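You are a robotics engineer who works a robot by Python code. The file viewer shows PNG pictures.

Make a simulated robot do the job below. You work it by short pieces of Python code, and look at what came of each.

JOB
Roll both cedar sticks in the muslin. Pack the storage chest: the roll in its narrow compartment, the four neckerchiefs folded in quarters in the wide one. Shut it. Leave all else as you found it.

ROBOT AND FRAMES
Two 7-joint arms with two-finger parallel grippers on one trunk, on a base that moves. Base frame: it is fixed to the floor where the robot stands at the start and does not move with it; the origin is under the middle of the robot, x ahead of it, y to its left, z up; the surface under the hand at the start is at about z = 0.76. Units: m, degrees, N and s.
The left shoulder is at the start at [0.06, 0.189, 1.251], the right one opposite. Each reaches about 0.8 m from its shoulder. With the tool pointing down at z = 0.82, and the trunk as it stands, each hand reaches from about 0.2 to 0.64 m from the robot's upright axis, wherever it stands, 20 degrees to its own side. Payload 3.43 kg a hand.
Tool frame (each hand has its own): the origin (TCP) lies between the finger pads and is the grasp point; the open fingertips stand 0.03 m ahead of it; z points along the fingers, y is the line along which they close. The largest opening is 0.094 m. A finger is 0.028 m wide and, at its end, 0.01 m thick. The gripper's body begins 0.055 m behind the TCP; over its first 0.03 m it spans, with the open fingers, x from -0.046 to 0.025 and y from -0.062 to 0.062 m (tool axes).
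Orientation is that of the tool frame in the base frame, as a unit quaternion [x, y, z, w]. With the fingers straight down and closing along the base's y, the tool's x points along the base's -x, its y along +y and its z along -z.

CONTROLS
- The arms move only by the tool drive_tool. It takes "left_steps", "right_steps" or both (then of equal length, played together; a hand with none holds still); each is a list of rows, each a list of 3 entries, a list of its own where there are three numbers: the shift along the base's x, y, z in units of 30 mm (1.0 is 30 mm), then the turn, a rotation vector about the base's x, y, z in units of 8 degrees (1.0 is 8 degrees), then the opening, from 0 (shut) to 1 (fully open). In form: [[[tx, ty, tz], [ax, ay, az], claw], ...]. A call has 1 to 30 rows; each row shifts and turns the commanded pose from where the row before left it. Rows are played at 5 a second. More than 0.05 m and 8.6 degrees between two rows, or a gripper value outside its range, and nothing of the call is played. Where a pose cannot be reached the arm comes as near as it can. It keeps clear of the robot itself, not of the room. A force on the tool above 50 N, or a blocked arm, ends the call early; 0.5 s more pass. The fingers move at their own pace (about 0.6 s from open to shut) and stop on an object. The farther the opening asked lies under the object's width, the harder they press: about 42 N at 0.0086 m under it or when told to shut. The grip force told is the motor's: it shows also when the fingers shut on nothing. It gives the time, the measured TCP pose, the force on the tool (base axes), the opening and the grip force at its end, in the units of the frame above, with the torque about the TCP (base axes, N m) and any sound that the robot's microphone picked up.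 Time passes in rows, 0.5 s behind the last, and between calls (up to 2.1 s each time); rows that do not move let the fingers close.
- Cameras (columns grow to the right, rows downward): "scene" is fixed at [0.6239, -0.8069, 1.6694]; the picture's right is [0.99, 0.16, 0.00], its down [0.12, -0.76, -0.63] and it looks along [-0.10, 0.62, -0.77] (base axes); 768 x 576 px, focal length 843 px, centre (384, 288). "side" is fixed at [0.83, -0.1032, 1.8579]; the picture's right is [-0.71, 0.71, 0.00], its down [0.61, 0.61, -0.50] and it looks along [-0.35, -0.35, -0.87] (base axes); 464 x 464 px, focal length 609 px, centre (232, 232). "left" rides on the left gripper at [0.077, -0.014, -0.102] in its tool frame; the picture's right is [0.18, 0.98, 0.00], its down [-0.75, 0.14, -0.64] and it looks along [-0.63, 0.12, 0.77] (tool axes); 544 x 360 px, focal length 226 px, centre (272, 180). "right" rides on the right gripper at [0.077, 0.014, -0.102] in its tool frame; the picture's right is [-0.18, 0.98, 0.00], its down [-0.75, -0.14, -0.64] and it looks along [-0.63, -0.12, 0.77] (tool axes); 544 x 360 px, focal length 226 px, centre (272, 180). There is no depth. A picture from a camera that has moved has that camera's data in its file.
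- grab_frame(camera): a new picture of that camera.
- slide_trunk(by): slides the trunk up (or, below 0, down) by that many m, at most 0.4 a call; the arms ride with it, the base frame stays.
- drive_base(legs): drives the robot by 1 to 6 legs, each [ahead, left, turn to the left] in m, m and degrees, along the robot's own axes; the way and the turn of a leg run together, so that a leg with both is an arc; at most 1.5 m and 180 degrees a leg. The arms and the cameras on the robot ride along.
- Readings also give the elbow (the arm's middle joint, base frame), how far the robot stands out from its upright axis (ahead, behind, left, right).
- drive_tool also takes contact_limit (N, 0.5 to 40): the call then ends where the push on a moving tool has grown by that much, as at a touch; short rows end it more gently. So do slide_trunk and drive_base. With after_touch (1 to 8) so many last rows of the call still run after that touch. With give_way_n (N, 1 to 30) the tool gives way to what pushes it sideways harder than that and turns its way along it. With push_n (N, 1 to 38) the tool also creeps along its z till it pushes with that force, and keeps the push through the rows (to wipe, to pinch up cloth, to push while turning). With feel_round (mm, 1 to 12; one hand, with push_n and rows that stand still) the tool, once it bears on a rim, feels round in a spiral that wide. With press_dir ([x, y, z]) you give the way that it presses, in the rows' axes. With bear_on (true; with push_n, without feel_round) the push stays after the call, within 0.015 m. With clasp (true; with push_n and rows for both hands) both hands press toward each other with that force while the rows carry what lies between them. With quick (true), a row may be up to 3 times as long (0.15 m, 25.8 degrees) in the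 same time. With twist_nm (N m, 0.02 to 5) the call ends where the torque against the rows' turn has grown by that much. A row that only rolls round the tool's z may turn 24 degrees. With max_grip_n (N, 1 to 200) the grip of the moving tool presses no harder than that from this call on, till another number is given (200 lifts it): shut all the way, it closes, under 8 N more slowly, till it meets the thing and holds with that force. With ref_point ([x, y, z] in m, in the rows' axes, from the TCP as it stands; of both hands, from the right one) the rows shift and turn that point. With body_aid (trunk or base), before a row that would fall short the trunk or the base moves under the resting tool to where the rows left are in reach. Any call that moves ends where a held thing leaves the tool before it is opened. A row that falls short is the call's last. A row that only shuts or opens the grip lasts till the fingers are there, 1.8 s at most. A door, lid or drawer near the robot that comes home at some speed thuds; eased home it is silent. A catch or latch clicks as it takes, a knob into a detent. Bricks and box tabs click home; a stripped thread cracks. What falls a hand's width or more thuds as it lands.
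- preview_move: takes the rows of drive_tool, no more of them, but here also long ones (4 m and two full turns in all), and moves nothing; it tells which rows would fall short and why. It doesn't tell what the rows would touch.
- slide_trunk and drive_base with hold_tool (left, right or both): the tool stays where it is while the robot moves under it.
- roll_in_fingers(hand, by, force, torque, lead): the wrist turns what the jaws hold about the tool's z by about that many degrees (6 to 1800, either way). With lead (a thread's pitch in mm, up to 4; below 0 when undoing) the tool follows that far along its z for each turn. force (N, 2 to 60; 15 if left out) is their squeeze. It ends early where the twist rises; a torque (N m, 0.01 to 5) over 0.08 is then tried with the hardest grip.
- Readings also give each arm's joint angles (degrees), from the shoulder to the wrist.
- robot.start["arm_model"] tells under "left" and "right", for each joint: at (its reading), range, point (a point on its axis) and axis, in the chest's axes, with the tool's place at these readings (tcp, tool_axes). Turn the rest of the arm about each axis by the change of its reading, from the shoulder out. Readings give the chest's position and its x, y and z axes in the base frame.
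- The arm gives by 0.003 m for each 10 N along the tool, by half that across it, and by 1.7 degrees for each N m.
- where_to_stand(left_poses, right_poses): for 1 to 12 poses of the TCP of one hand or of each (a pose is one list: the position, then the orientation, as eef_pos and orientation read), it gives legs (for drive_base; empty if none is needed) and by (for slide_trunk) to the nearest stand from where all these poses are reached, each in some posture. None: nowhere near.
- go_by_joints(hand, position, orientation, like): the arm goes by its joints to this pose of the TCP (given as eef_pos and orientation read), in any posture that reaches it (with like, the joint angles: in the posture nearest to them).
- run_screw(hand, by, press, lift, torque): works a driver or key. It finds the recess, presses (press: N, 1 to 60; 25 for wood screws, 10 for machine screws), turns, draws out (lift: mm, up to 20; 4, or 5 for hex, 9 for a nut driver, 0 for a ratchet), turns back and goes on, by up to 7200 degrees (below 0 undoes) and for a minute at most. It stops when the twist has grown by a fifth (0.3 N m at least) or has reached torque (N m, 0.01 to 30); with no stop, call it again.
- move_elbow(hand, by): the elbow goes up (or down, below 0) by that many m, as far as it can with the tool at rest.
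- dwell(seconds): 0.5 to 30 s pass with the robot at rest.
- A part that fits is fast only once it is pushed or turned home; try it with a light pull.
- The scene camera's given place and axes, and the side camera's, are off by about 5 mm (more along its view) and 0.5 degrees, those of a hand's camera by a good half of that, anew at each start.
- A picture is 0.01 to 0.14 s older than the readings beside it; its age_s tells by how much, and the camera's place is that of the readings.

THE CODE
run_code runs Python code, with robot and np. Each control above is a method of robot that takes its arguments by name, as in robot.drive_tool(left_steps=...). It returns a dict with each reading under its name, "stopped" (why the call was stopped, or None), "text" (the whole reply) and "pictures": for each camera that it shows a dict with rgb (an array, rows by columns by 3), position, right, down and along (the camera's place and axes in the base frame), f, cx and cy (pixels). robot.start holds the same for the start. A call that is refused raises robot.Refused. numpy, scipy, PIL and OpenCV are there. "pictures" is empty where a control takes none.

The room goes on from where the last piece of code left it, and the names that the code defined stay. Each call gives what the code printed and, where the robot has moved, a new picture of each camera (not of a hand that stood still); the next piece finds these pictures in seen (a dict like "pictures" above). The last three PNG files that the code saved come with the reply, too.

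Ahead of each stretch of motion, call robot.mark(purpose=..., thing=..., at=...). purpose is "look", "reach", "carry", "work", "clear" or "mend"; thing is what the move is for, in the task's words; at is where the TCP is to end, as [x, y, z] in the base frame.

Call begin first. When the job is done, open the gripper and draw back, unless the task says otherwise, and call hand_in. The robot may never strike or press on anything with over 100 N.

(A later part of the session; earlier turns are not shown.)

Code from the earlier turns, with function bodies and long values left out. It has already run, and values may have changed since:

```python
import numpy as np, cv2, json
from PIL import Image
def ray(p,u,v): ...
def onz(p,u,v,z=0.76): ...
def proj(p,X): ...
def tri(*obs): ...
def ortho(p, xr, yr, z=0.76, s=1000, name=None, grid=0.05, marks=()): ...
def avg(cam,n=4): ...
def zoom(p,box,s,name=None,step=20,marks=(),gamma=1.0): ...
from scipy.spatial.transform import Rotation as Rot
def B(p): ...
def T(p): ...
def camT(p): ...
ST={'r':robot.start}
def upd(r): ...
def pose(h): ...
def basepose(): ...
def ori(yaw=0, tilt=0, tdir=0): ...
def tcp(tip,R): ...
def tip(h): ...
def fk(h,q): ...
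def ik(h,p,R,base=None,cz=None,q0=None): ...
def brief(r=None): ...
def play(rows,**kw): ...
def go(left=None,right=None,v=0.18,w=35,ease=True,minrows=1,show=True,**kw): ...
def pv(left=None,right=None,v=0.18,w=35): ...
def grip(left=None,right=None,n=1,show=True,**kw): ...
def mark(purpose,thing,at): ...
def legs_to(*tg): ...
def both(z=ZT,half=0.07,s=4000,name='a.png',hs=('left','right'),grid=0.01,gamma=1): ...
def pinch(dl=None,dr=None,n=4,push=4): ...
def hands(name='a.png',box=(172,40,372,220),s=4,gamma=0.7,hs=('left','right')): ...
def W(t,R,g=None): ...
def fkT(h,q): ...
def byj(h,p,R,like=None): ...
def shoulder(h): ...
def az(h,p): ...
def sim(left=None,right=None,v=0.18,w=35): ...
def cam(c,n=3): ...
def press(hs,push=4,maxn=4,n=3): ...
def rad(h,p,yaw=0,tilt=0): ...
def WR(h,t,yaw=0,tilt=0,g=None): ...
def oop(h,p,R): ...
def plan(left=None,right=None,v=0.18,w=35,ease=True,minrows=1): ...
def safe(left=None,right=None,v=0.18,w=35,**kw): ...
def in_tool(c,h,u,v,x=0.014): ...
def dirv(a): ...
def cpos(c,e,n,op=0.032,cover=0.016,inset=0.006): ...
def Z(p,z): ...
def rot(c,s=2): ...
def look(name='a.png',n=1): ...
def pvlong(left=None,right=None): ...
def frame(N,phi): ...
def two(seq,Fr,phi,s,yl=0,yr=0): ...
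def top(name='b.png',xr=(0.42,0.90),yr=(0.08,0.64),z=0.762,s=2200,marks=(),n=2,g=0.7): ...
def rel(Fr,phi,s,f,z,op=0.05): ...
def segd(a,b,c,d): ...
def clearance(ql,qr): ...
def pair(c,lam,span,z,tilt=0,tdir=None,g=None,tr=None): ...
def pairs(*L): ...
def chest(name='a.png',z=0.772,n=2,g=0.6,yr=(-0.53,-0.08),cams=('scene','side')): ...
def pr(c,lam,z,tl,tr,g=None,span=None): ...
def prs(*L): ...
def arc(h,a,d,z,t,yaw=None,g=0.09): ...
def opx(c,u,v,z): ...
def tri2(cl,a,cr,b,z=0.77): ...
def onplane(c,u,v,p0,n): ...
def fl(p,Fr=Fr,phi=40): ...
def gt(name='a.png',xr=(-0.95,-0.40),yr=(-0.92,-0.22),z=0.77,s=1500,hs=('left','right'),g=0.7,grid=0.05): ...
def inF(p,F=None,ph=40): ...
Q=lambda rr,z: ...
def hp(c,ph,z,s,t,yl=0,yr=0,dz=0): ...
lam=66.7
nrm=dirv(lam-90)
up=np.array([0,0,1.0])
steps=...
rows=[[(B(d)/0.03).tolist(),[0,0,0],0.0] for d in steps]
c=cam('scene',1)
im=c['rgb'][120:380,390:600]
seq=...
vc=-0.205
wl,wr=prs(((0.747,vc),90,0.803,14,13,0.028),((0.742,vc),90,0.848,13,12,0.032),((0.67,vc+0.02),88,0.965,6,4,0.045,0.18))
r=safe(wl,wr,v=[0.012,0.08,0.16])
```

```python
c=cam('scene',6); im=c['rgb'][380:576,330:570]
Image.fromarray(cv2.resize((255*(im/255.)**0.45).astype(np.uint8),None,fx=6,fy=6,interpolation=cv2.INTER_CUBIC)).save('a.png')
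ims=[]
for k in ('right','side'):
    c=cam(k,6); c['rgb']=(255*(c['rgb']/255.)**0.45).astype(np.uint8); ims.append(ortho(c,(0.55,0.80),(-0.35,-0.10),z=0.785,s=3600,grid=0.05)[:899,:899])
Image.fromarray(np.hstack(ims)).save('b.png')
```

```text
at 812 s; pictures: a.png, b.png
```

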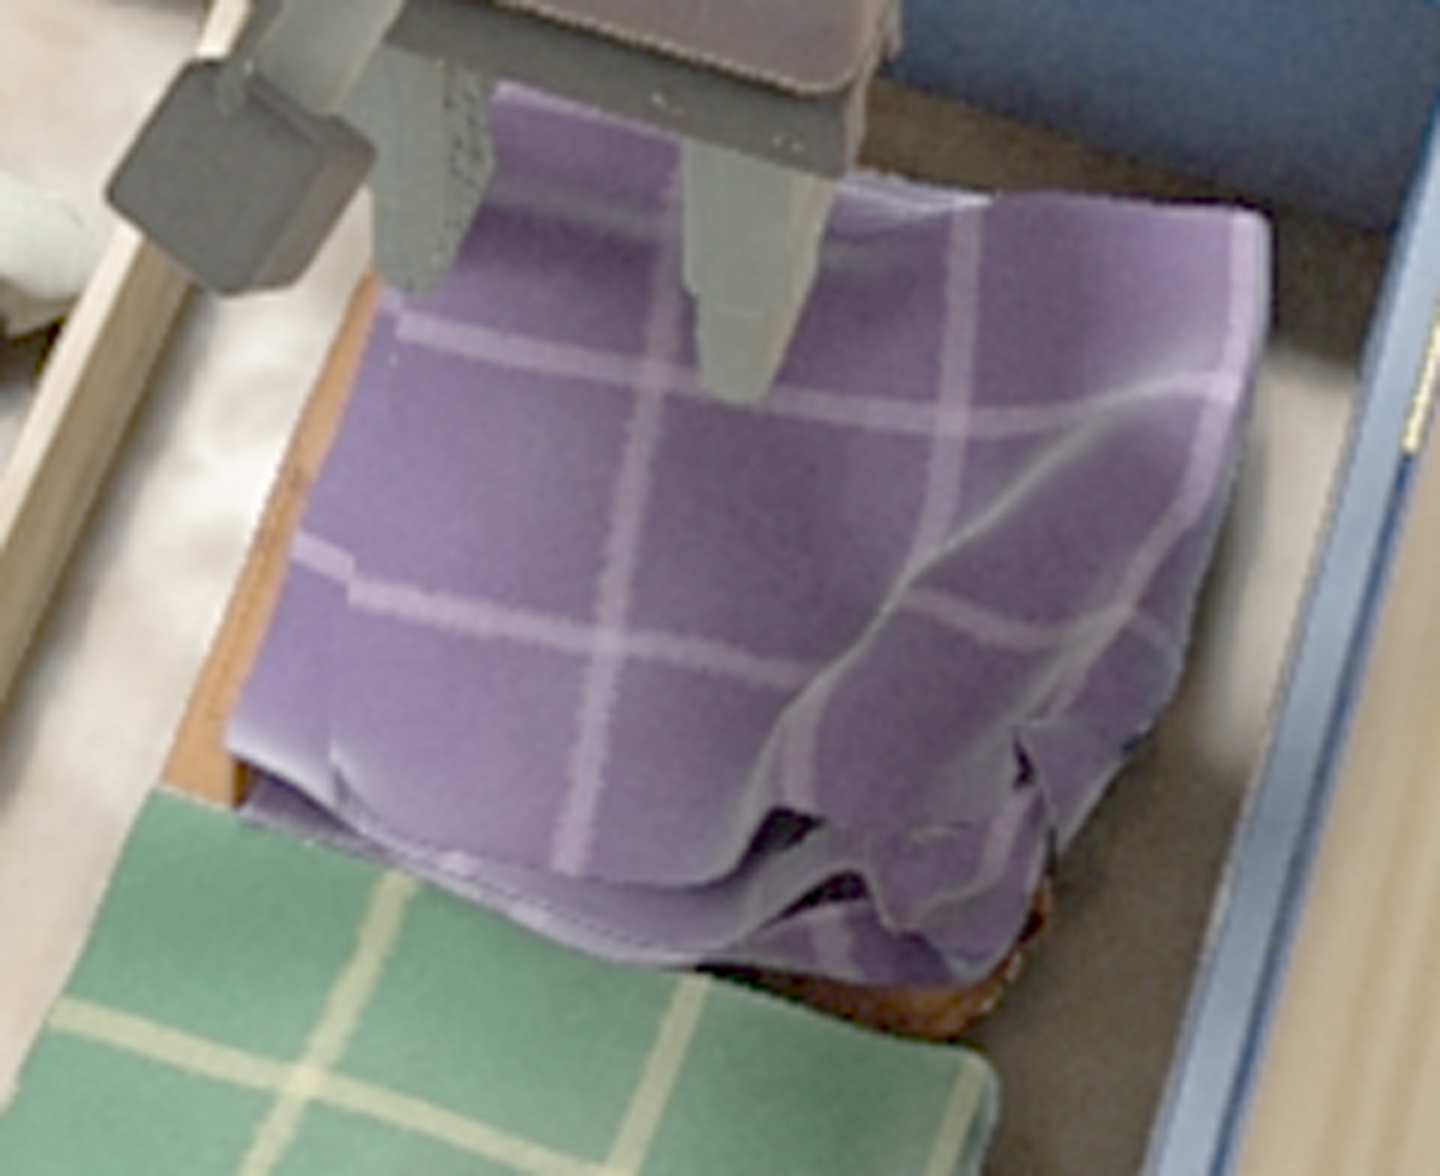

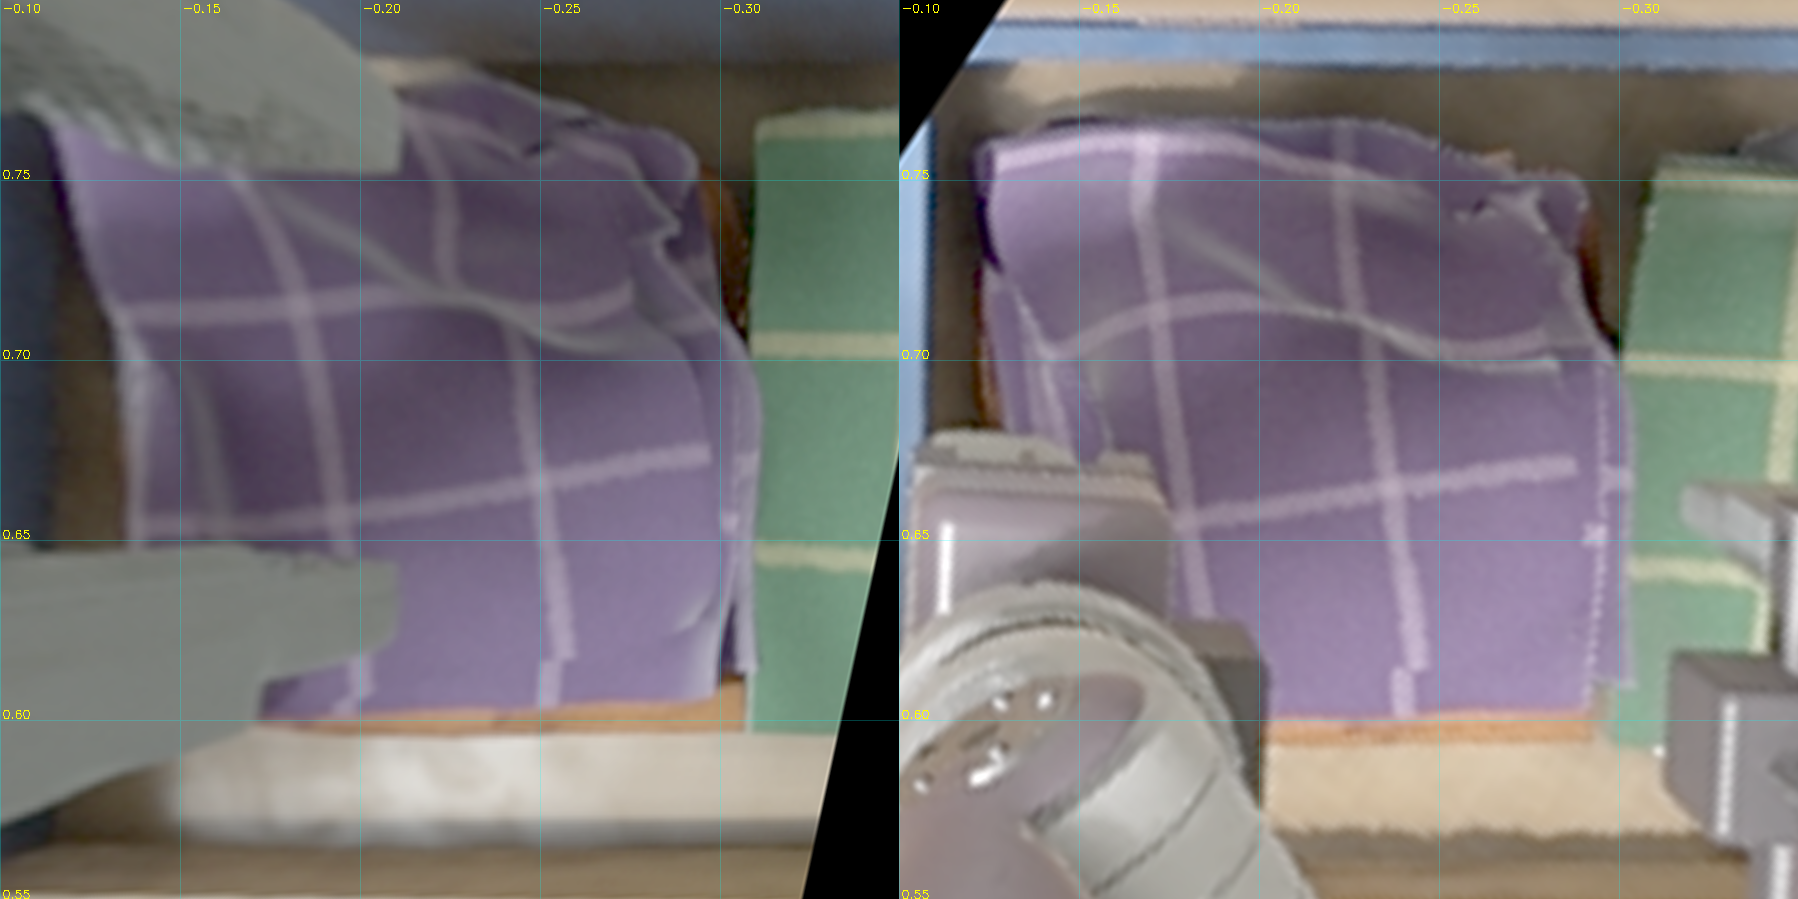

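```python
cs,cd=cam('scene',6),cam('side',6)
def crop(c,box,k,g=0.7):
    im=c['rgb'][box[1]:box[3],box[0]:box[2]]
    im=cv2.resize((255*(im/255.)**g).astype(np.uint8),None,fx=k,fy=k,interpolation=cv2.INTER_CUBIC)
    for x in range((box[0]+19)//20*20,box[2],20):
        cv2.line(im,(int((x-box[0]+.5)*k),0),(int((x-box[0]+.5)*k),12),(255,0,0),1); cv2.putText(im,str(x),(int((x-box[0]+.5)*k)+2,24),0,0.5,(255,0,0),1)
    for y in range((box[1]+19)//20*20,box[3],20):
        cv2.line(im,(0,int((y-box[1]+.5)*k)),(12,int((y-box[1]+.5)*k)),(255,0,0),1); cv2.putText(im,str(y),(14,int((y-box[1]+.5)*k)+5),0,0.5,(255,0,0),1)
    return im
Image.fromarray(crop(cs,(540,160,768,480),4)).save('a.png')
Image.fromarray(crop(cd,(0,180,180,400),6)).save('b.png')
print([ (j['range']) for j in robot.start['arm_model']['right']['joints']] if 'joints' in robot.start['arm_model']['right'] else robot.start['arm_model']['right'])
```

```text
{'at': [26.26, -8.63, 7.52, 125.34, -0.15, 55.29, -26.42], 'range': [[-129.0, 129.0], [-18.0, 155.0], [-26.0, 95.0], [2.0, 147.0], [-164.0, 164.0], [-115.0, 55.0], [-172.0, 172.0]], 'point': [[0.0589, -0.1879, -0.0994], [0.0589, -0.1878, 0.0006], [0.0373, -0.1771, 0.1575], [0.0655, -0.191, 0.317], [0.1472, -0.2313, 0.2971], [0.2837, -0.2986, 0.1938], [0.2842, -0.2991, 0.1238]], 'axis': [[0.0009, -0.0008, -1.0], [0.4424, 0.8968, -0.0003], [0.4424, 0.8968, -0.0003], [0.4424, 0.8968, -0.0003], [0.742, -0.3663, -0.5615], [0.4411, 0.8975, -0.0025], [0.0076, -0.0065, -1.0]], 'slides': [False, False, False, False, False, False, False], 'tcp': [0.2852, -0.3, -0.0112], 'tool_axes': [[-1.0, -0.0043, -0.0076], [-0.0043, 1.0, -0.0065], [0.0076, -0.0065, -1.0]]}
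at 812 s; pictures: a.png, b.png
```

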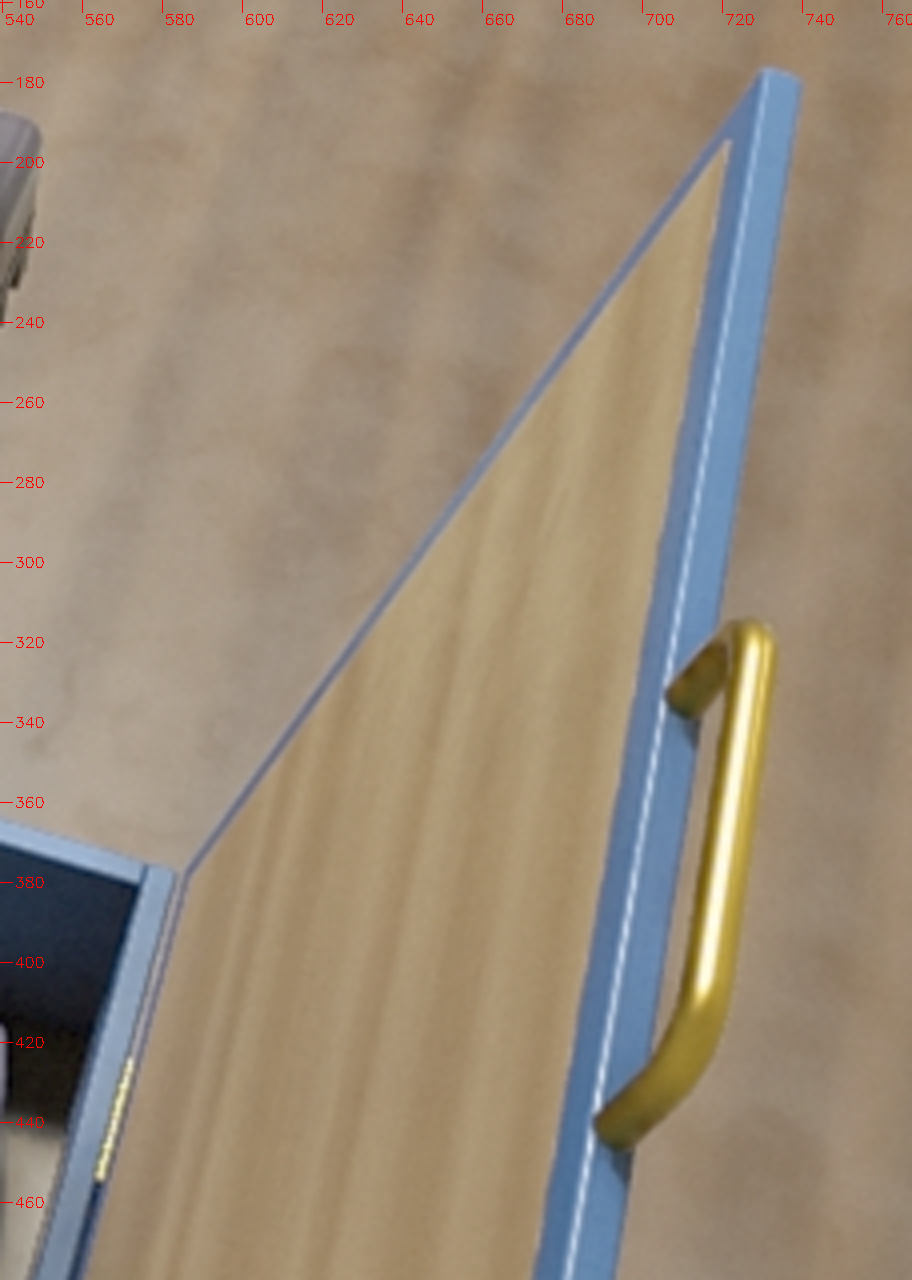

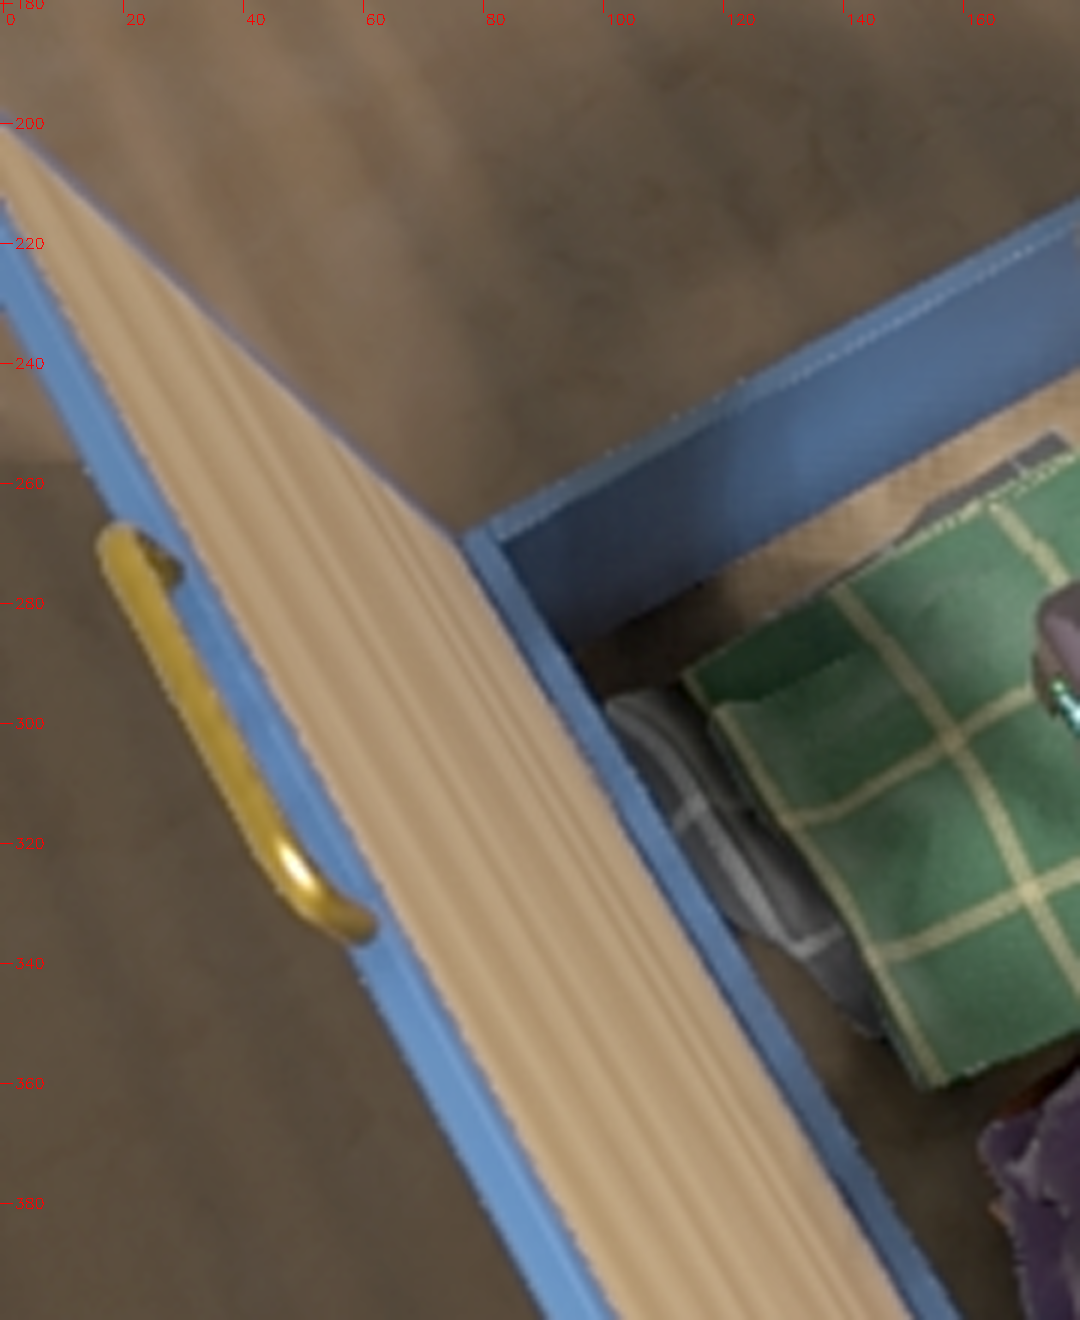

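```python
print('foot L',tri((cs,710.5,334.5),(cd,59,333.5)))
print('foot R',tri((cs,693,441.5),(cd,26.5,275)))
print('corner L',tri((cs,728,318),(cd,49.5,330)))
print('corner R',tri((cs,715,418),(cd,18,269)))
cl,cr=cam('left',4),cam('right',4)
Image.fromarray(np.hstack([crop(cl,(300,20,460,180),5,0.55),crop(cr,(110,80,270,240),5,0.55)])).save('a.png')
```

```text
foot L (array([ 0.8602, -0.2641,  1.1876]), [0.0006, 0.0006])
foot R (array([ 0.8597, -0.3548,  1.1876]), [0.0005, 0.0005])
corner L (array([ 0.8661, -0.2637,  1.2088]), [0.0003, 0.0003])
corner R (array([ 0.8644, -0.3512,  1.2145]), [0.0012, 0.0012])
at 812 s; pictures: a.png
```

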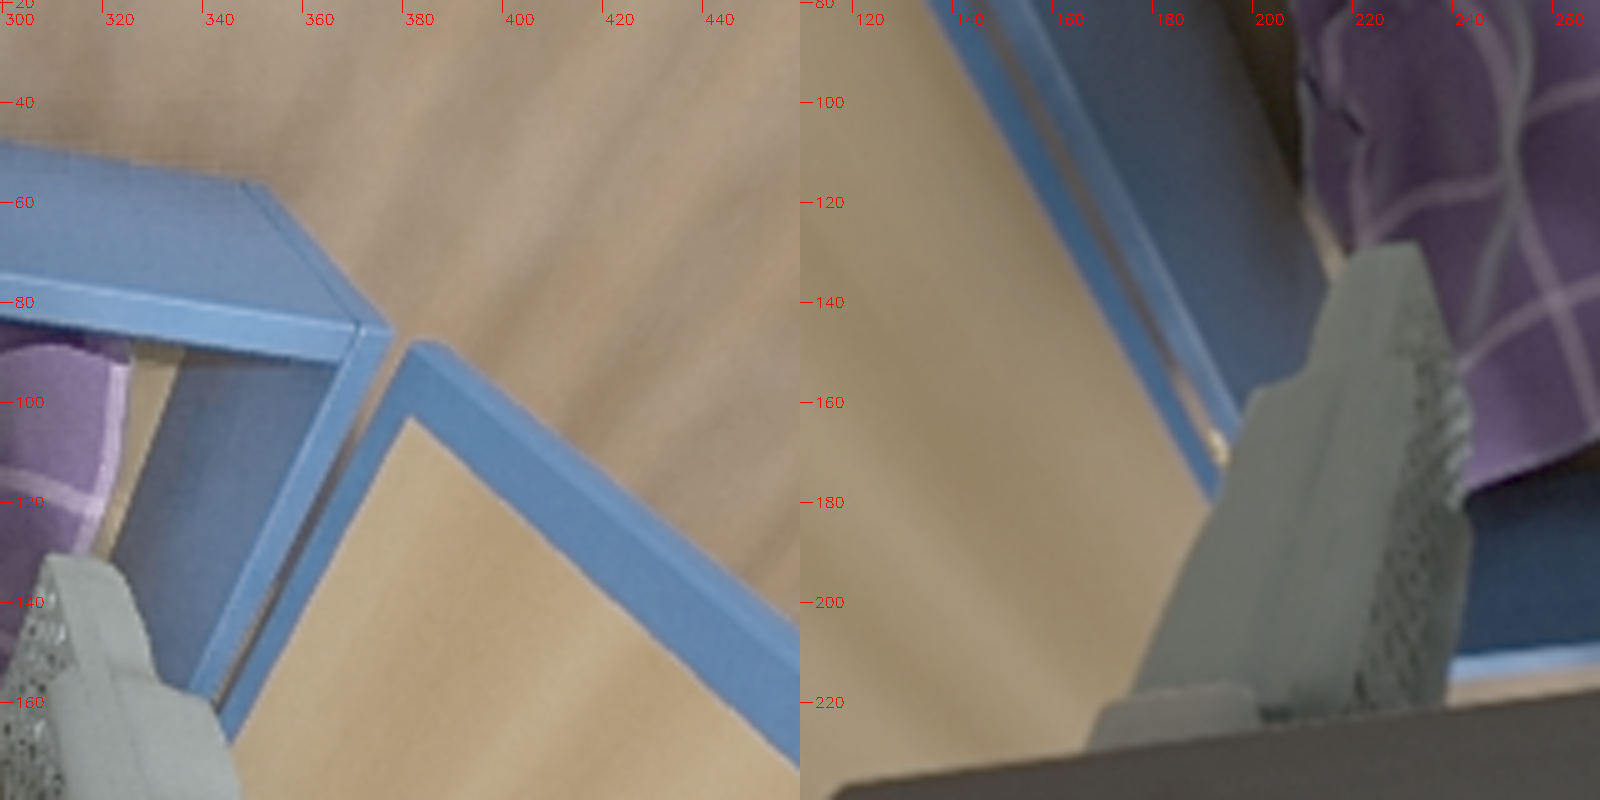

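```python
print('rim corner',tri((cs,583.5,378),(cl,378,86)))
print('lid corner',tri((cs,586,378.3),(cl,382,88)))
print('hinge on z=.854',onplane(cs,572,424,(0,0,0.854),np.array([0,0,1.])),onplane(cs,564,454,(0,0,0.854),np.array([0,0,1.])))
print('rim far corner side',onplane(cd,76,268.5,(0,0,0.852),np.array([0,0,1.])))
print('front rim corner',tri((cs,316,298),(cl,17,33)))
Hh=np.array([0.798,-0.309,0.854]); bar0=np.array([0.8652,-0.309,1.212])
Rr=np.linalg.norm(bar0-Hh); a0=np.degrees(np.arctan2(bar0[2]-Hh[2],-(bar0[0]-Hh[0]))); print(Rr,a0)
def barp(a): return Hh+Rr*np.array([-np.cos(np.radians(a)),0,np.sin(np.radians(a))])
def lidpose(a,beta,eng=0.015,yaw=90,g=None):
    R=ori(yaw,beta,0); return W(barp(a)+R[:,2]*eng,R,g)
def chk(base,cz,b0,b1,h='right',yaw=90,q0=None):
    out=[];q=np.array(ST['r'][h+'_joint angles'],float) if q0 is None else q0;worst=0
    for a in np.linspace(a0,0.6,9):
        f=(a0-a)/a0; w=lidpose(a,b0+(b1-b0)*f,yaw=yaw)
        q,e,ea=ik(h,w[0],w[1],base=base,cz=cz,q0=q); out.append((q.astype(int).tolist(),e)); worst=max(worst,e)
    return worst,out
for base in ([0.306,0.122,-25.3],[0.25,0.05,-25],[0.20,0.02,-20],[0.15,0.0,-10],[0.22,-0.02,-30]):
    for cz in (1.25,1.40):
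        for b0,b1 in ((25,45),(35,45)):
            w,o=chk(base,cz,b0,b1); print(base,cz,b0,b1,w,[x[0][4:6] for x in o[::2]],[x[1] for x in o[::2]])
```

```text
rim corner (array([ 0.7969, -0.0903,  0.8477]), [0.0002, 0.0002])
lid corner (array([ 0.8001, -0.0911,  0.8503]), [0.0005, 0.0005])
hinge on z=.854 [ 0.7973 -0.1587  0.854 ] [ 0.7971 -0.1979  0.854 ]
rim far corner side [ 0.7904 -0.5219  0.852 ]
front rim corner (array([ 0.4587, -0.0893,  0.8517]), [0.003, 0.003])
0.36425243993692064 100.63125048232031
[0.306, 0.122, -25.3] 1.25 25 45 84.7 [[13, 54], [33, 33], [42, 35], [36, 37], [33, 25]] [5.7, 0.0, 18.9, 64.5, 84.7]
[0.306, 0.122, -25.3] 1.25 35 45 84.9 [[23, 43], [45, 32], [44, 36], [37, 38], [33, 25]] [0.0, 0.0, 30.5, 69.6, 84.9]
[0.306, 0.122, -25.3] 1.4 25 45 90.9 [[17, 40], [50, 23], [43, 27], [35, 23], [34, 20]] [0.0, 0.0, 31.2, 69.8, 70.3]
[0.306, 0.122, -25.3] 1.4 35 45 92.5 [[35, 27], [52, 29], [45, 27], [36, 25], [34, 20]] [0.0, 0.0, 42.7, 76.2, 70.4]
[0.25, 0.05, -25] 1.25 25 45 88.4 [[8, 54], [24, 30], [53, 23], [48, 21], [46, 15]] [13.0, 0.0, 8.6, 57.4, 88.4]
[0.25, 0.05, -25] 1.25 35 45 88.5 [[14, 45], [38, 25], [55, 23], [48, 22], [46, 15]] [0.0, 0.0, 20.3, 64.5, 88.5]
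[0.25, 0.05, -25] 1.4 25 45 107.7 [[10, 45], [43, 17], [54, 17], [48, 14], [47, 14]] [0.0, 0.0, 23.5, 70.6, 78.3]
[0.25, 0.05, -25] 1.4 35 45 109.2 [[23, 27], [59, 18], [56, 17], [49, 14], [47, 14]] [0.0, 0.0, 35.4, 76.6, 78.4]
[0.2, 0.02, -20] 1.25 25 45 87.4 [[6, 54], [18, 30], [59, 18], [55, 16], [54, 11]] [22.5, 0.0, 1.8, 52.4, 87.4]
[0.2, 0.02, -20] 1.25 35 45 87.6 [[10, 51], [31, 23], [60, 18], [55, 16], [54, 11]] [0.0, 0.0, 13.7, 59.3, 87.6]
[0.2, 0.02, -20] 1.4 25 45 96.9 [[7, 54], [42, 13], [60, 14], [56, 11], [55, 10]] [2.7, 0.0, 17.9, 68.0, 77.5]
[0.2, 0.02, -20] 1.4 35 45 110.2 [[15, 31], [53, 14], [61, 13], [56, 11], [55, 10]] [0.0, 0.0, 29.9, 74.0, 77.6]
[0.15, 0.0, -10] 1.25 25 45 86.5 [[5, 54], [15, 30], [61, 15], [59, 13], [58, 9]] [27.8, 0.0, 0.0, 49.8, 86.5]
[0.15, 0.0, -10] 1.25 35 45 86.7 [[8, 54], [30, 19], [64, 15], [60, 13], [58, 9]] [1.9, 0.0, 10.4, 56.7, 86.7]
[0.15, 0.0, -10] 1.4 25 45 94.3 [[6, 54], [34, 13], [64, 11], [60, 9], [59, 8]] [10.0, 0.0, 15.1, 66.4, 76.5]
[0.15, 0.0, -10] 1.4 35 45 110.4 [[12, 34], [50, 13], [65, 11], [60, 9], [59, 8]] [0.0, 0.0, 27.1, 72.5, 76.6]
[0.22, -0.02, -30] 1.25 25 45 89.2 [[5, 54], [13, 29], [61, 13], [62, 10], [62, 7]] [25.5, 0.0, 0.0, 50.7, 89.2]
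[0.22, -0.02, -30] 1.25 35 45 89.3 [[7, 54], [25, 21], [66, 13], [63, 10], [62, 7]] [0.0, 0.0, 10.9, 57.2, 89.3]
[0.22, -0.02, -30] 1.4 25 45 93.4 [[5, 54], [34, 12], [66, 10], [63, 7], [62, 6]] [7.0, 0.0, 15.6, 68.2, 80.3]
[0.22, -0.02, -30] 1.4 35 45 98.7 [[11, 32], [50, 11], [67, 9], [63, 7], [62, 6]] [0.0, 0.0, 27.7, 74.3, 80.4]
at 812 s; pictures: none, as the robot has not moved
```

```python
Hh=np.array([0.798,-0.309,0.852]); Rr=np.linalg.norm(bar0-Hh); a0=np.degrees(np.arctan2(bar0[2]-Hh[2],-(bar0[0]-Hh[0])))
def lidR(beta,gam,yaw=-90):
    R=ori(yaw,beta,0); return Rot.from_rotvec(R[:,1]*np.radians(gam)).as_matrix()@R
print(lidR(30,15)[:,2])
def lidpose(a,beta,eng=0.012,gam=0,g=None):
    R=lidR(beta,gam); return W(barp(a)+R[:,2]*eng,R,g)
def chk(base,cz,b0,b1,gam=0,h='right'):
    out=[];q=np.array([0,30,30,60,10,30,40.]);worst=0
    for a in np.linspace(a0,0.6,9):
        f=(a0-a)/a0; w=lidpose(a,b0+(b1-b0)*f,gam=gam)
        q,e,ea=ik(h,w[0],w[1],base=base,cz=cz,q0=q); out.append((q.astype(int).tolist(),e)); worst=max(worst,e)
    return worst,out
for base in ([0.306,0.122,-25.3],[0.25,0.05,-25]):
    for cz in (1.25,1.40):
        for b0,b1,gam in ((25,55,0),(30,55,0),(25,55,15),(25,55,-15)):
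            w,o=chk(base,cz,b0,b1,gam); print(base,cz,b0,b1,gam,w); print('    ',[x[0] for x in o[::2]])
```

```text
[ 0.483   0.2588 -0.8365]
[0.306, 0.122, -25.3] 1.25 25 55 0 6.0
     [[0, 55, -12, 59, 13, 54, 59], [12, 22, 1, 105, 38, 32, 23], [33, 0, 32, 119, 81, 34, -41], [59, 9, 61, 107, 93, 47, -85], [72, 49, 65, 76, 90, 54, -102]]
[0.306, 0.122, -25.3] 1.25 30 55 0 0.3
     [[1, 42, 15, 45, 16, 52, 56], [13, 1, 41, 81, 41, 34, 22], [35, -17, 59, 102, 74, 37, -33], [60, -8, 84, 91, 83, 49, -72], [72, 49, 65, 76, 90, 54, -102]]
[0.306, 0.122, -25.3] 1.25 25 55 15 26.7
     [[4, 55, -12, 66, 30, 54, 45], [18, 33, -8, 99, 44, 51, 15], [38, 23, 5, 123, 65, 48, -32], [59, 38, 22, 119, 74, 50, -74], [69, 70, 26, 93, 73, 53, -90]]
[0.306, 0.122, -25.3] 1.25 25 55 -15 7.2
     [[-5, 43, 11, 50, -8, 49, 77], [4, 2, 31, 94, 6, 18, 59], [25, -17, 49, 118, 116, 20, -65], [55, -6, 77, 108, 120, 49, -103], [71, 32, 94, 61, 105, 54, -108]]
[0.306, 0.122, -25.3] 1.4 25 55 0 0.2
     [[0, 54, 20, 44, 16, 41, 54], [12, 8, 63, 68, 54, 24, 5], [33, -10, 94, 72, 89, 33, -50], [59, 27, 94, 56, 94, 47, -86], [72, 93, 40, 57, 90, 54, -102]]
[0.306, 0.122, -25.3] 1.4 30 55 0 0.2
     [[1, 49, 25, 48, 24, 34, 47], [13, 4, 70, 64, 64, 24, -4], [35, -9, 94, 72, 93, 36, -55], [60, 28, 94, 55, 93, 48, -87], [72, 94, 40, 57, 90, 54, -102]]
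[0.306, 0.122, -25.3] 1.4 25 55 15 4.3
     [[5, 74, -12, 54, 32, 54, 40], [18, 43, 6, 98, 63, 38, -10], [38, 38, 27, 107, 85, 42, -60], [59, 60, 35, 91, 82, 48, -85], [69, 117, -12, 81, 71, 54, -86]]
[0.306, 0.122, -25.3] 1.4 25 55 -15 0
     [[-5, 47, 28, 47, -12, 31, 82], [4, 14, 45, 90, -20, -6, 85], [25, 9, 65, 104, -29, -40, 75], [55, 39, 77, 82, -50, -59, 59], [72, 89, 58, 48, -70, -60, 63]]
[0.25, 0.05, -25] 1.25 25 55 0 13.2
     [[-8, 60, -12, 52, 8, 54, 70], [-1, 23, 1, 102, 30, 27, 42], [15, -17, 54, 109, 86, 24, -28], [39, -11, 81, 106, 113, 46, -85], [56, 32, 94, 65, 105, 54, -102]]
[0.25, 0.05, -25] 1.25 30 55 0 7.1
     [[-8, 61, -12, 49, 11, 54, 69], [0, 21, 4, 104, 40, 23, 31], [16, -17, 54, 110, 94, 26, -37], [40, -10, 81, 106, 113, 48, -87], [56, 32, 94, 65, 105, 54, -102]]
[0.25, 0.05, -25] 1.25 25 55 15 28.0
     [[-4, 59, -12, 57, 27, 54, 55], [6, 32, -5, 97, 44, 44, 25], [22, 14, 15, 124, 78, 40, -32], [44, 24, 43, 118, 95, 49, -82], [57, 53, 60, 82, 90, 54, -97]]
[0.25, 0.05, -25] 1.25 25 55 -15 4.9
     [[-14, 61, -12, 50, -12, 54, 87], [-9, 21, 2, 106, -21, 17, 96], [3, -17, 49, 119, -15, -13, 84], [26, -8, 79, 117, -28, -56, 72], [48, 40, 93, 73, -46, -72, 58]]
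[0.25, 0.05, -25] 1.4 25 55 0 1.1
     [[-8, 64, 11, 35, 10, 46, 68], [-1, 12, 59, 68, 50, 17, 21], [15, -13, 94, 78, 114, 27, -59], [39, 26, 94, 69, 123, 52, -100], [56, 84, 93, 3, 99, 54, -90]]
[0.25, 0.05, -25] 1.4 30 55 0 2.2
     [[-8, 58, 18, 41, 15, 36, 63], [0, 7, 68, 63, 61, 17, 10], [16, -12, 94, 79, 118, 30, -64], [40, 27, 94, 68, 122, 53, -101], [56, 84, 93, 3, 99, 54, -90]]
[0.25, 0.05, -25] 1.4 25 55 15 7.3
     [[-3, 79, -12, 44, 29, 54, 51], [6, 39, 14, 93, 67, 32, -4], [22, 24, 47, 100, 101, 40, -60], [44, 46, 62, 83, 100, 50, -91], [57, 98, 32, 66, 90, 54, -97]]
[0.25, 0.05, -25] 1.4 25 55 -15 4.5
     [[-14, 59, 19, 36, -16, 41, 92], [-9, 7, 66, 67, -47, 8, 123], [3, -15, 94, 85, -8, -26, 76], [26, 29, 94, 76, -25, -66, 66], [48, 88, 74, 39, -47, -69, 62]]
at 812 s; pictures: none, as the robot has not moved
```

```python
def chk(h,base,cz,b0,b1,g0,g1,q=None,n=9):
    out=[];q=np.array(ST['r'][h+'_joint angles'],float) if q is None else q;worst=0
    for a in np.linspace(a0,0.6,n):
        f=(a0-a)/a0; w=lidpose(a,b0+(b1-b0)*f,gam=g0+(g1-g0)*f)
        q,e,ea=ik(h,w[0],w[1],base=base,cz=cz,q0=q); out.append((q.astype(int).tolist(),e)); worst=max(worst,e)
    return worst,out
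for base in ([0.306,0.122,-25.3],[0.33,0.08,-45],[0.32,0.08,-60]):
    for cz in (1.25,1.36):
        for b0,b1,g0,g1 in ((25,45,-30,-25),(15,50,-30,-25),(20,50,-20,-20),(10,45,-35,-10)):
            w,o=chk('left',base,cz,b0,b1,g0,g1)
            if w<8: print(base,cz,b0,b1,g0,g1,w); print('    ',[x[0] for x in o[::2]])
            else: print(base,cz,b0,b1,g0,g1,'X',[x[1] for x in o[::2]])
```

```text
[0.306, 0.122, -25.3] 1.25 25 45 -30 -25 1.1
     [[-28, 74, -12, 26, 0, 54, -43], [-45, 40, 7, 69, -30, 30, -6], [-63, 34, 24, 71, -61, 35, 37], [-77, 51, 29, 59, -72, 44, 58], [-82, 88, 16, 35, -71, 51, 60]]
[0.306, 0.122, -25.3] 1.25 15 50 -30 -25 X [16.9, 0.0, 0.0, 0.0, 1.9]
[0.306, 0.122, -25.3] 1.25 20 50 -20 -20 X [28.7, 0.0, 0.0, 0.0, 9.0]
[0.306, 0.122, -25.3] 1.25 10 45 -35 -10 X [15.4, 0.0, 0.0, 0.0, 20.2]
[0.306, 0.122, -25.3] 1.36 25 45 -30 -25 X [0.0, 0.0, 0.0, 0.0, 21.2]
[0.306, 0.122, -25.3] 1.36 15 50 -30 -25 X [3.9, 0.0, 0.0, 0.0, 28.5]
[0.306, 0.122, -25.3] 1.36 20 50 -20 -20 X [15.1, 0.0, 0.0, 0.0, 34.7]
[0.306, 0.122, -25.3] 1.36 10 45 -35 -10 X [3.0, 0.0, 0.0, 0.0, 45.2]
[0.33, 0.08, -45] 1.25 25 45 -30 -25 0
     [[-8, 24, 24, 69, 1, 25, -44], [-30, 1, 47, 75, -42, 26, 10], [-53, -1, 64, 67, -63, 40, 46], [-68, 25, 67, 50, -68, 49, 66], [-74, 68, 44, 38, -71, 54, 76]]
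[0.33, 0.08, -45] 1.25 15 50 -30 -25 3.0
     [[-5, 29, 21, 63, 14, 37, -53], [-27, 5, 38, 79, -26, 25, -3], [-52, 0, 62, 69, -60, 37, 45], [-69, 26, 66, 51, -69, 50, 66], [-75, 93, -12, 80, -78, 54, 86]]
[0.33, 0.08, -45] 1.25 20 50 -20 -20 6.3
     [[-10, 33, 16, 59, -5, 44, -36], [-31, 12, 31, 77, -34, 37, 4], [-53, 12, 45, 75, -56, 45, 42], [-69, 36, 49, 59, -63, 54, 63], [-74, 93, -12, 77, -71, 54, 80]]
[0.33, 0.08, -45] 1.25 10 45 -35 -10 X [0.0, 0.0, 0.0, 0.0, 9.1]
[0.33, 0.08, -45] 1.36 25 45 -30 -25 0
     [[-8, 31, 31, 70, 2, 10, -46], [-30, -1, 78, 53, -54, 21, 23], [-53, 5, 91, 39, -68, 38, 53], [-69, 45, 77, 21, -69, 49, 67], [-74, 105, 11, 35, -71, 54, 76]]
[0.33, 0.08, -45] 1.36 15 50 -30 -25 6.9
     [[-5, 33, 32, 62, 22, 23, -62], [-27, 4, 64, 64, -43, 16, 14], [-52, 6, 86, 46, -69, 35, 55], [-69, 46, 73, 26, -71, 50, 70], [-74, 115, -12, 53, -75, 54, 80]]
[0.33, 0.08, -45] 1.36 20 50 -20 -20 X [0.0, 0.0, 0.0, 0.0, 12.3]
[0.33, 0.08, -45] 1.36 10 45 -35 -10 X [0.0, 0.0, 0.0, 0.0, 17.6]
[0.32, 0.08, -60] 1.25 25 45 -30 -25 0
     [[10, 14, 29, 79, 7, 21, -52], [-14, -13, 56, 81, -43, 25, 11], [-41, -13, 72, 75, -65, 40, 51], [-58, 14, 76, 56, -69, 50, 72], [-64, 59, 56, 41, -71, 54, 83]]
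[0.32, 0.08, -60] 1.25 15 50 -30 -25 2.0
     [[13, 18, 27, 72, 19, 33, -61], [-11, -8, 47, 86, -27, 22, -3], [-39, -14, 71, 76, -62, 38, 49], [-58, 15, 76, 55, -69, 51, 72], [-64, 90, -12, 91, -79, 54, 96]]
[0.32, 0.08, -60] 1.25 20 50 -20 -20 3.8
     [[8, 22, 22, 71, -4, 38, -39], [-15, 0, 37, 86, -36, 34, 6], [-41, 0, 53, 82, -58, 44, 48], [-58, 26, 58, 65, -63, 54, 70], [-63, 90, -12, 87, -72, 54, 89]]
[0.32, 0.08, -60] 1.25 10 45 -35 -10 2.8
     [[16, 17, 30, 70, 33, 36, -72], [-8, -5, 41, 88, -13, 22, -16], [-37, -9, 63, 77, -50, 38, 39], [-55, 21, 65, 57, -54, 51, 60], [-61, 90, -12, 81, -57, 54, 74]]
[0.32, 0.08, -60] 1.36 25 45 -30 -25 0
     [[10, 42, -5, 106, -56, -3, 10], [-14, 9, 42, 98, -111, 18, 82], [-41, 19, 48, 93, -99, 36, 95], [-58, 50, 44, 72, -86, 46, 98], [-64, 95, 24, 41, -74, 53, 88]]
[0.32, 0.08, -60] 1.36 15 50 -30 -25 0
     [[13, 21, 42, 68, 31, 20, -74], [-11, 22, 17, 113, 54, -12, -82], [-39, 33, 22, 111, 71, -35, -74], [-58, 62, 20, 89, 89, -47, -75], [-65, 106, 5, 50, 107, -58, -94]]
[0.32, 0.08, -60] 1.36 20 50 -20 -20 7.1
     [[8, 27, 30, 74, -7, 22, -36], [-15, 0, 63, 73, -51, 25, 23], [-41, 5, 78, 61, -66, 41, 58], [-58, 43, 70, 38, -65, 52, 73], [-63, 111, -12, 63, -70, 54, 85]]
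[0.32, 0.08, -60] 1.36 10 45 -35 -10 0
     [[16, 20, 46, 64, 48, 25, -89], [-8, 19, 23, 107, 60, -5, -88], [-37, 32, 22, 108, 84, -28, -87], [-55, 62, 16, 86, 107, -41, -93], [-61, 110, -2, 41, 128, -61, -115]]
at 812 s; pictures: none, as the robot has not moved
```

```python
for base in ([0.30,0.13,-80],[0.30,0.10,-85],[0.30,0.13,-70]):
    for cz in (1.25,):
        for b0,b1,g0,g1 in ((15,35,-25,-25),(12,40,-25,-28),(15,35,-20,-20),(10,35,-22,-25),(15,45,-25,-30)):
            w,o=chk('left',base,cz,b0,b1,g0,g1,q=np.array([30,20,30,70,10,35,-80.]))
            if w<8: print(base,cz,b0,b1,g0,g1,w); print('    ',[x[0] for x in o[::2]])
            else: print(base,cz,b0,b1,g0,g1,'X',[x[1] for x in o[::2]])
```

```text
[0.3, 0.13, -80] 1.25 15 35 -25 -25 0
     [[35, 19, 26, 69, 12, 38, -56], [14, -4, 38, 90, -15, 26, -16], [-13, -15, 64, 85, -53, 31, 40], [-32, 3, 80, 64, -67, 39, 72], [-40, 44, 76, 38, -74, 43, 87]]
[0.3, 0.13, -80] 1.25 12 40 -25 -28 0
     [[36, 21, 25, 67, 15, 42, -57], [14, -4, 38, 91, -12, 25, -19], [-13, -17, 67, 84, -56, 30, 43], [-34, 2, 84, 62, -71, 41, 76], [-42, 47, 76, 35, -78, 48, 89]]
[0.3, 0.13, -80] 1.25 15 35 -20 -20 0
     [[33, 22, 25, 66, 4, 44, -48], [12, -1, 37, 87, -18, 33, -13], [-13, -8, 56, 85, -47, 35, 35], [-32, 9, 70, 68, -61, 40, 67], [-39, 47, 67, 43, -68, 43, 82]]
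[0.3, 0.13, -80] 1.25 10 35 -22 -25 0
     [[35, 24, 23, 64, 12, 47, -53], [15, -1, 35, 89, -8, 30, -22], [-12, -13, 61, 85, -46, 30, 34], [-31, 2, 80, 64, -65, 38, 70], [-39, 43, 77, 37, -74, 43, 87]]
[0.3, 0.13, -80] 1.25 15 45 -25 -30 0
     [[35, 19, 26, 69, 12, 38, -56], [13, -7, 43, 89, -21, 24, -11], [-16, -17, 68, 85, -64, 33, 50], [-36, 5, 82, 62, -75, 45, 79], [-44, 51, 73, 36, -80, 53, 91]]
[0.3, 0.1, -85] 1.25 15 35 -25 -25 0
     [[44, 12, 30, 76, 16, 36, -64], [23, -13, 40, 99, -12, 23, -23], [-8, -17, 54, 104, -64, 27, 53], [-30, -1, 75, 82, -77, 37, 87], [-38, 39, 76, 52, -81, 42, 101]]
[0.3, 0.1, -85] 1.25 12 40 -25 -28 0
     [[45, 14, 28, 74, 18, 40, -65], [24, -12, 39, 100, -8, 22, -27], [-8, -17, 54, 106, -70, 26, 59], [-32, 1, 75, 83, -81, 40, 92], [-41, 43, 73, 53, -84, 48, 104]]
[0.3, 0.1, -85] 1.25 15 35 -20 -20 0
     [[42, 14, 28, 74, 8, 40, -55], [21, -10, 39, 96, -17, 30, -17], [-8, -17, 57, 97, -51, 33, 40], [-29, 0, 76, 77, -64, 39, 74], [-37, 39, 75, 48, -71, 42, 90]]
[0.3, 0.1, -85] 1.25 10 35 -22 -25 0
     [[45, 16, 26, 72, 15, 45, -60], [24, -9, 36, 98, -5, 27, -28], [-6, -17, 54, 103, -55, 26, 44], [-29, -3, 78, 80, -73, 36, 83], [-38, 38, 79, 49, -80, 42, 99]]
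[0.3, 0.1, -85] 1.25 15 45 -25 -30 0
     [[44, 12, 30, 76, 16, 36, -64], [22, -16, 45, 97, -17, 21, -18], [-11, -17, 55, 106, -77, 30, 66], [-34, 5, 73, 83, -83, 45, 95], [-43, 48, 69, 53, -84, 52, 104]]
[0.3, 0.13, -70] 1.25 15 35 -25 -25 0
     [[22, 25, 24, 63, 9, 41, -50], [1, 2, 36, 83, -17, 28, -13], [-23, -6, 60, 78, -50, 32, 37], [-40, 11, 74, 59, -65, 39, 68], [-47, 50, 68, 35, -72, 43, 81]]
[0.3, 0.13, -70] 1.25 12 40 -25 -28 0
     [[22, 27, 22, 61, 12, 44, -52], [2, 3, 35, 84, -14, 27, -16], [-23, -9, 64, 77, -53, 31, 40], [-42, 10, 78, 57, -70, 41, 71], [-49, 53, 69, 32, -76, 48, 84]]
[0.3, 0.13, -70] 1.25 15 35 -20 -20 0
     [[20, 28, 21, 59, 3, 47, -44], [0, 6, 34, 80, -19, 36, -11], [-23, 1, 51, 80, -45, 36, 33], [-40, 18, 62, 64, -59, 41, 63], [-47, 54, 58, 42, -65, 44, 76]]
[0.3, 0.13, -70] 1.25 10 35 -22 -25 0
     [[22, 30, 20, 57, 10, 50, -49], [3, 6, 33, 82, -10, 33, -19], [-22, -4, 55, 80, -45, 31, 32], [-40, 12, 72, 61, -64, 38, 67], [-47, 50, 67, 37, -73, 43, 82]]
[0.3, 0.13, -70] 1.25 15 45 -25 -30 0
     [[22, 25, 24, 63, 9, 41, -50], [1, 0, 40, 83, -22, 26, -9], [-25, -10, 68, 75, -59, 34, 45], [-44, 12, 79, 55, -73, 45, 73], [-51, 56, 67, 31, -78, 53, 84]]
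at 812 s; pictures: none, as the robot has not moved
```

```python
Rg=lidR(12,-20)
for p in ((0.74,-0.16,1.22),(0.76,-0.20,1.26),(0.73,-0.15,1.18)):
    q=np.array(ST['r']['left_joint angles'],float); o=[]
    for hd in (-25.3,-45,-62,-80):
        q,e,ea=ik('left',tcp(np.array(p),Rg),Rg,base=[0.303,0.126,hd],cz=1.25,q0=q); o.append((q.astype(int).tolist(),e))
    print(p,o)
wl=[WR('left',(0.70,-0.11,1.08),-91,14,0.035),W((0.73,-0.15,1.18),Rg,0.028)]
pv(wl,None,0.16)
```

```text
(0.74, -0.16, 1.22) [([-29, 17, 21, 74, 4, 45, -40], 0.0), ([-9, 3, 26, 90, 4, 39, -40], 0.0), ([11, -9, 28, 101, 6, 36, -45], 0.0), ([37, -17, 28, 111, 11, 36, -57], 0.0)]
(0.76, -0.2, 1.26) [([-30, 40, -12, 75, 3, 54, -38], 2.2), ([-10, 26, -9, 94, 3, 47, -38], 0.0), ([9, 15, -8, 107, 4, 43, -42], 0.0), ([34, 6, -5, 117, 8, 41, -51], 0.0)]
(0.73, -0.15, 1.18) [([-29, 15, 25, 80, 4, 37, -41], 0.0), ([-10, 1, 30, 95, 4, 31, -41], 0.0), ([11, -10, 33, 106, 7, 28, -46], 0.0), ([37, -17, 31, 118, 15, 27, -61], 0.0)]
9 rows: every row is in reach
at 812 s; pictures: scene, side
```

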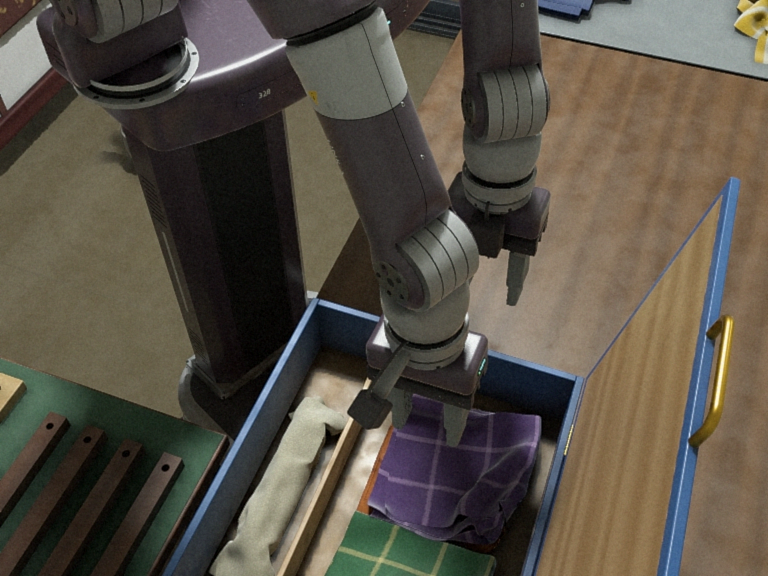

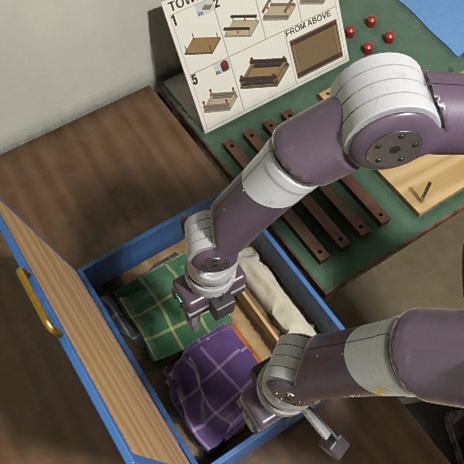

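```python
import inspect
print(ST['r']['text'])
from PIL import Image
Image.fromarray(robot.grab_frame(camera='scene')['pictures']['scene']['rgb']).resize((1536,1152)).save('s.png')
Image.fromarray(robot.grab_frame(camera='side')['pictures']['side']['rgb']).resize((928,928)).save('d.png')
```

```text
time: 811.7
left_eef_pos: [0.6423, -0.2194, 0.9955]
left_orientation: [0.781, 0.622, -0.016, 0.053]
left_force: [0.1, -0.3, -0.3]
left_moment: [0.05, 0.03, 0.0]
left_width: 0.0437
left_grip_force: 0.1
left_joint angles: [-31.4, 30.4, 36.9, 82.5, 0.2, 23.8, -35.4]
left_elbow: [0.5701, -0.0429, 1.4171]
right_eef_pos: [0.6, -0.3959, 0.9943]
right_orientation: [-0.624, 0.781, -0.035, 0.011]
right_force: [-0.3, 0.2, 0.2]
right_moment: [-0.04, -0.02, 0.01]
right_width: 0.0435
right_grip_force: 0.1
right_joint angles: [1.9, 33.9, 33.8, 80.2, 0.6, 27.9, -115.9]
right_elbow: [0.4501, -0.279, 1.411]
left joints allow a turn about the tool's z of: [130.0, -200.0]
right joints allow a turn about the tool's z of: [280.0, -50.0]
trunk travel left (down, up): [-0.823, 0.167]
robot x, y, heading: [0.3235, 0.0617, -36.3]
stands out: [0.54, 0.26, 0.28, 0.3]
chest position: [0.3194, 0.0603, 1.2507]
chest axes: [[0.8061, -0.5918, -0.0019], [0.5918, 0.8061, 0.0008], [0.0011, -0.0018, 1.0]]
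at 812 s; pictures: s.png, d.png
```

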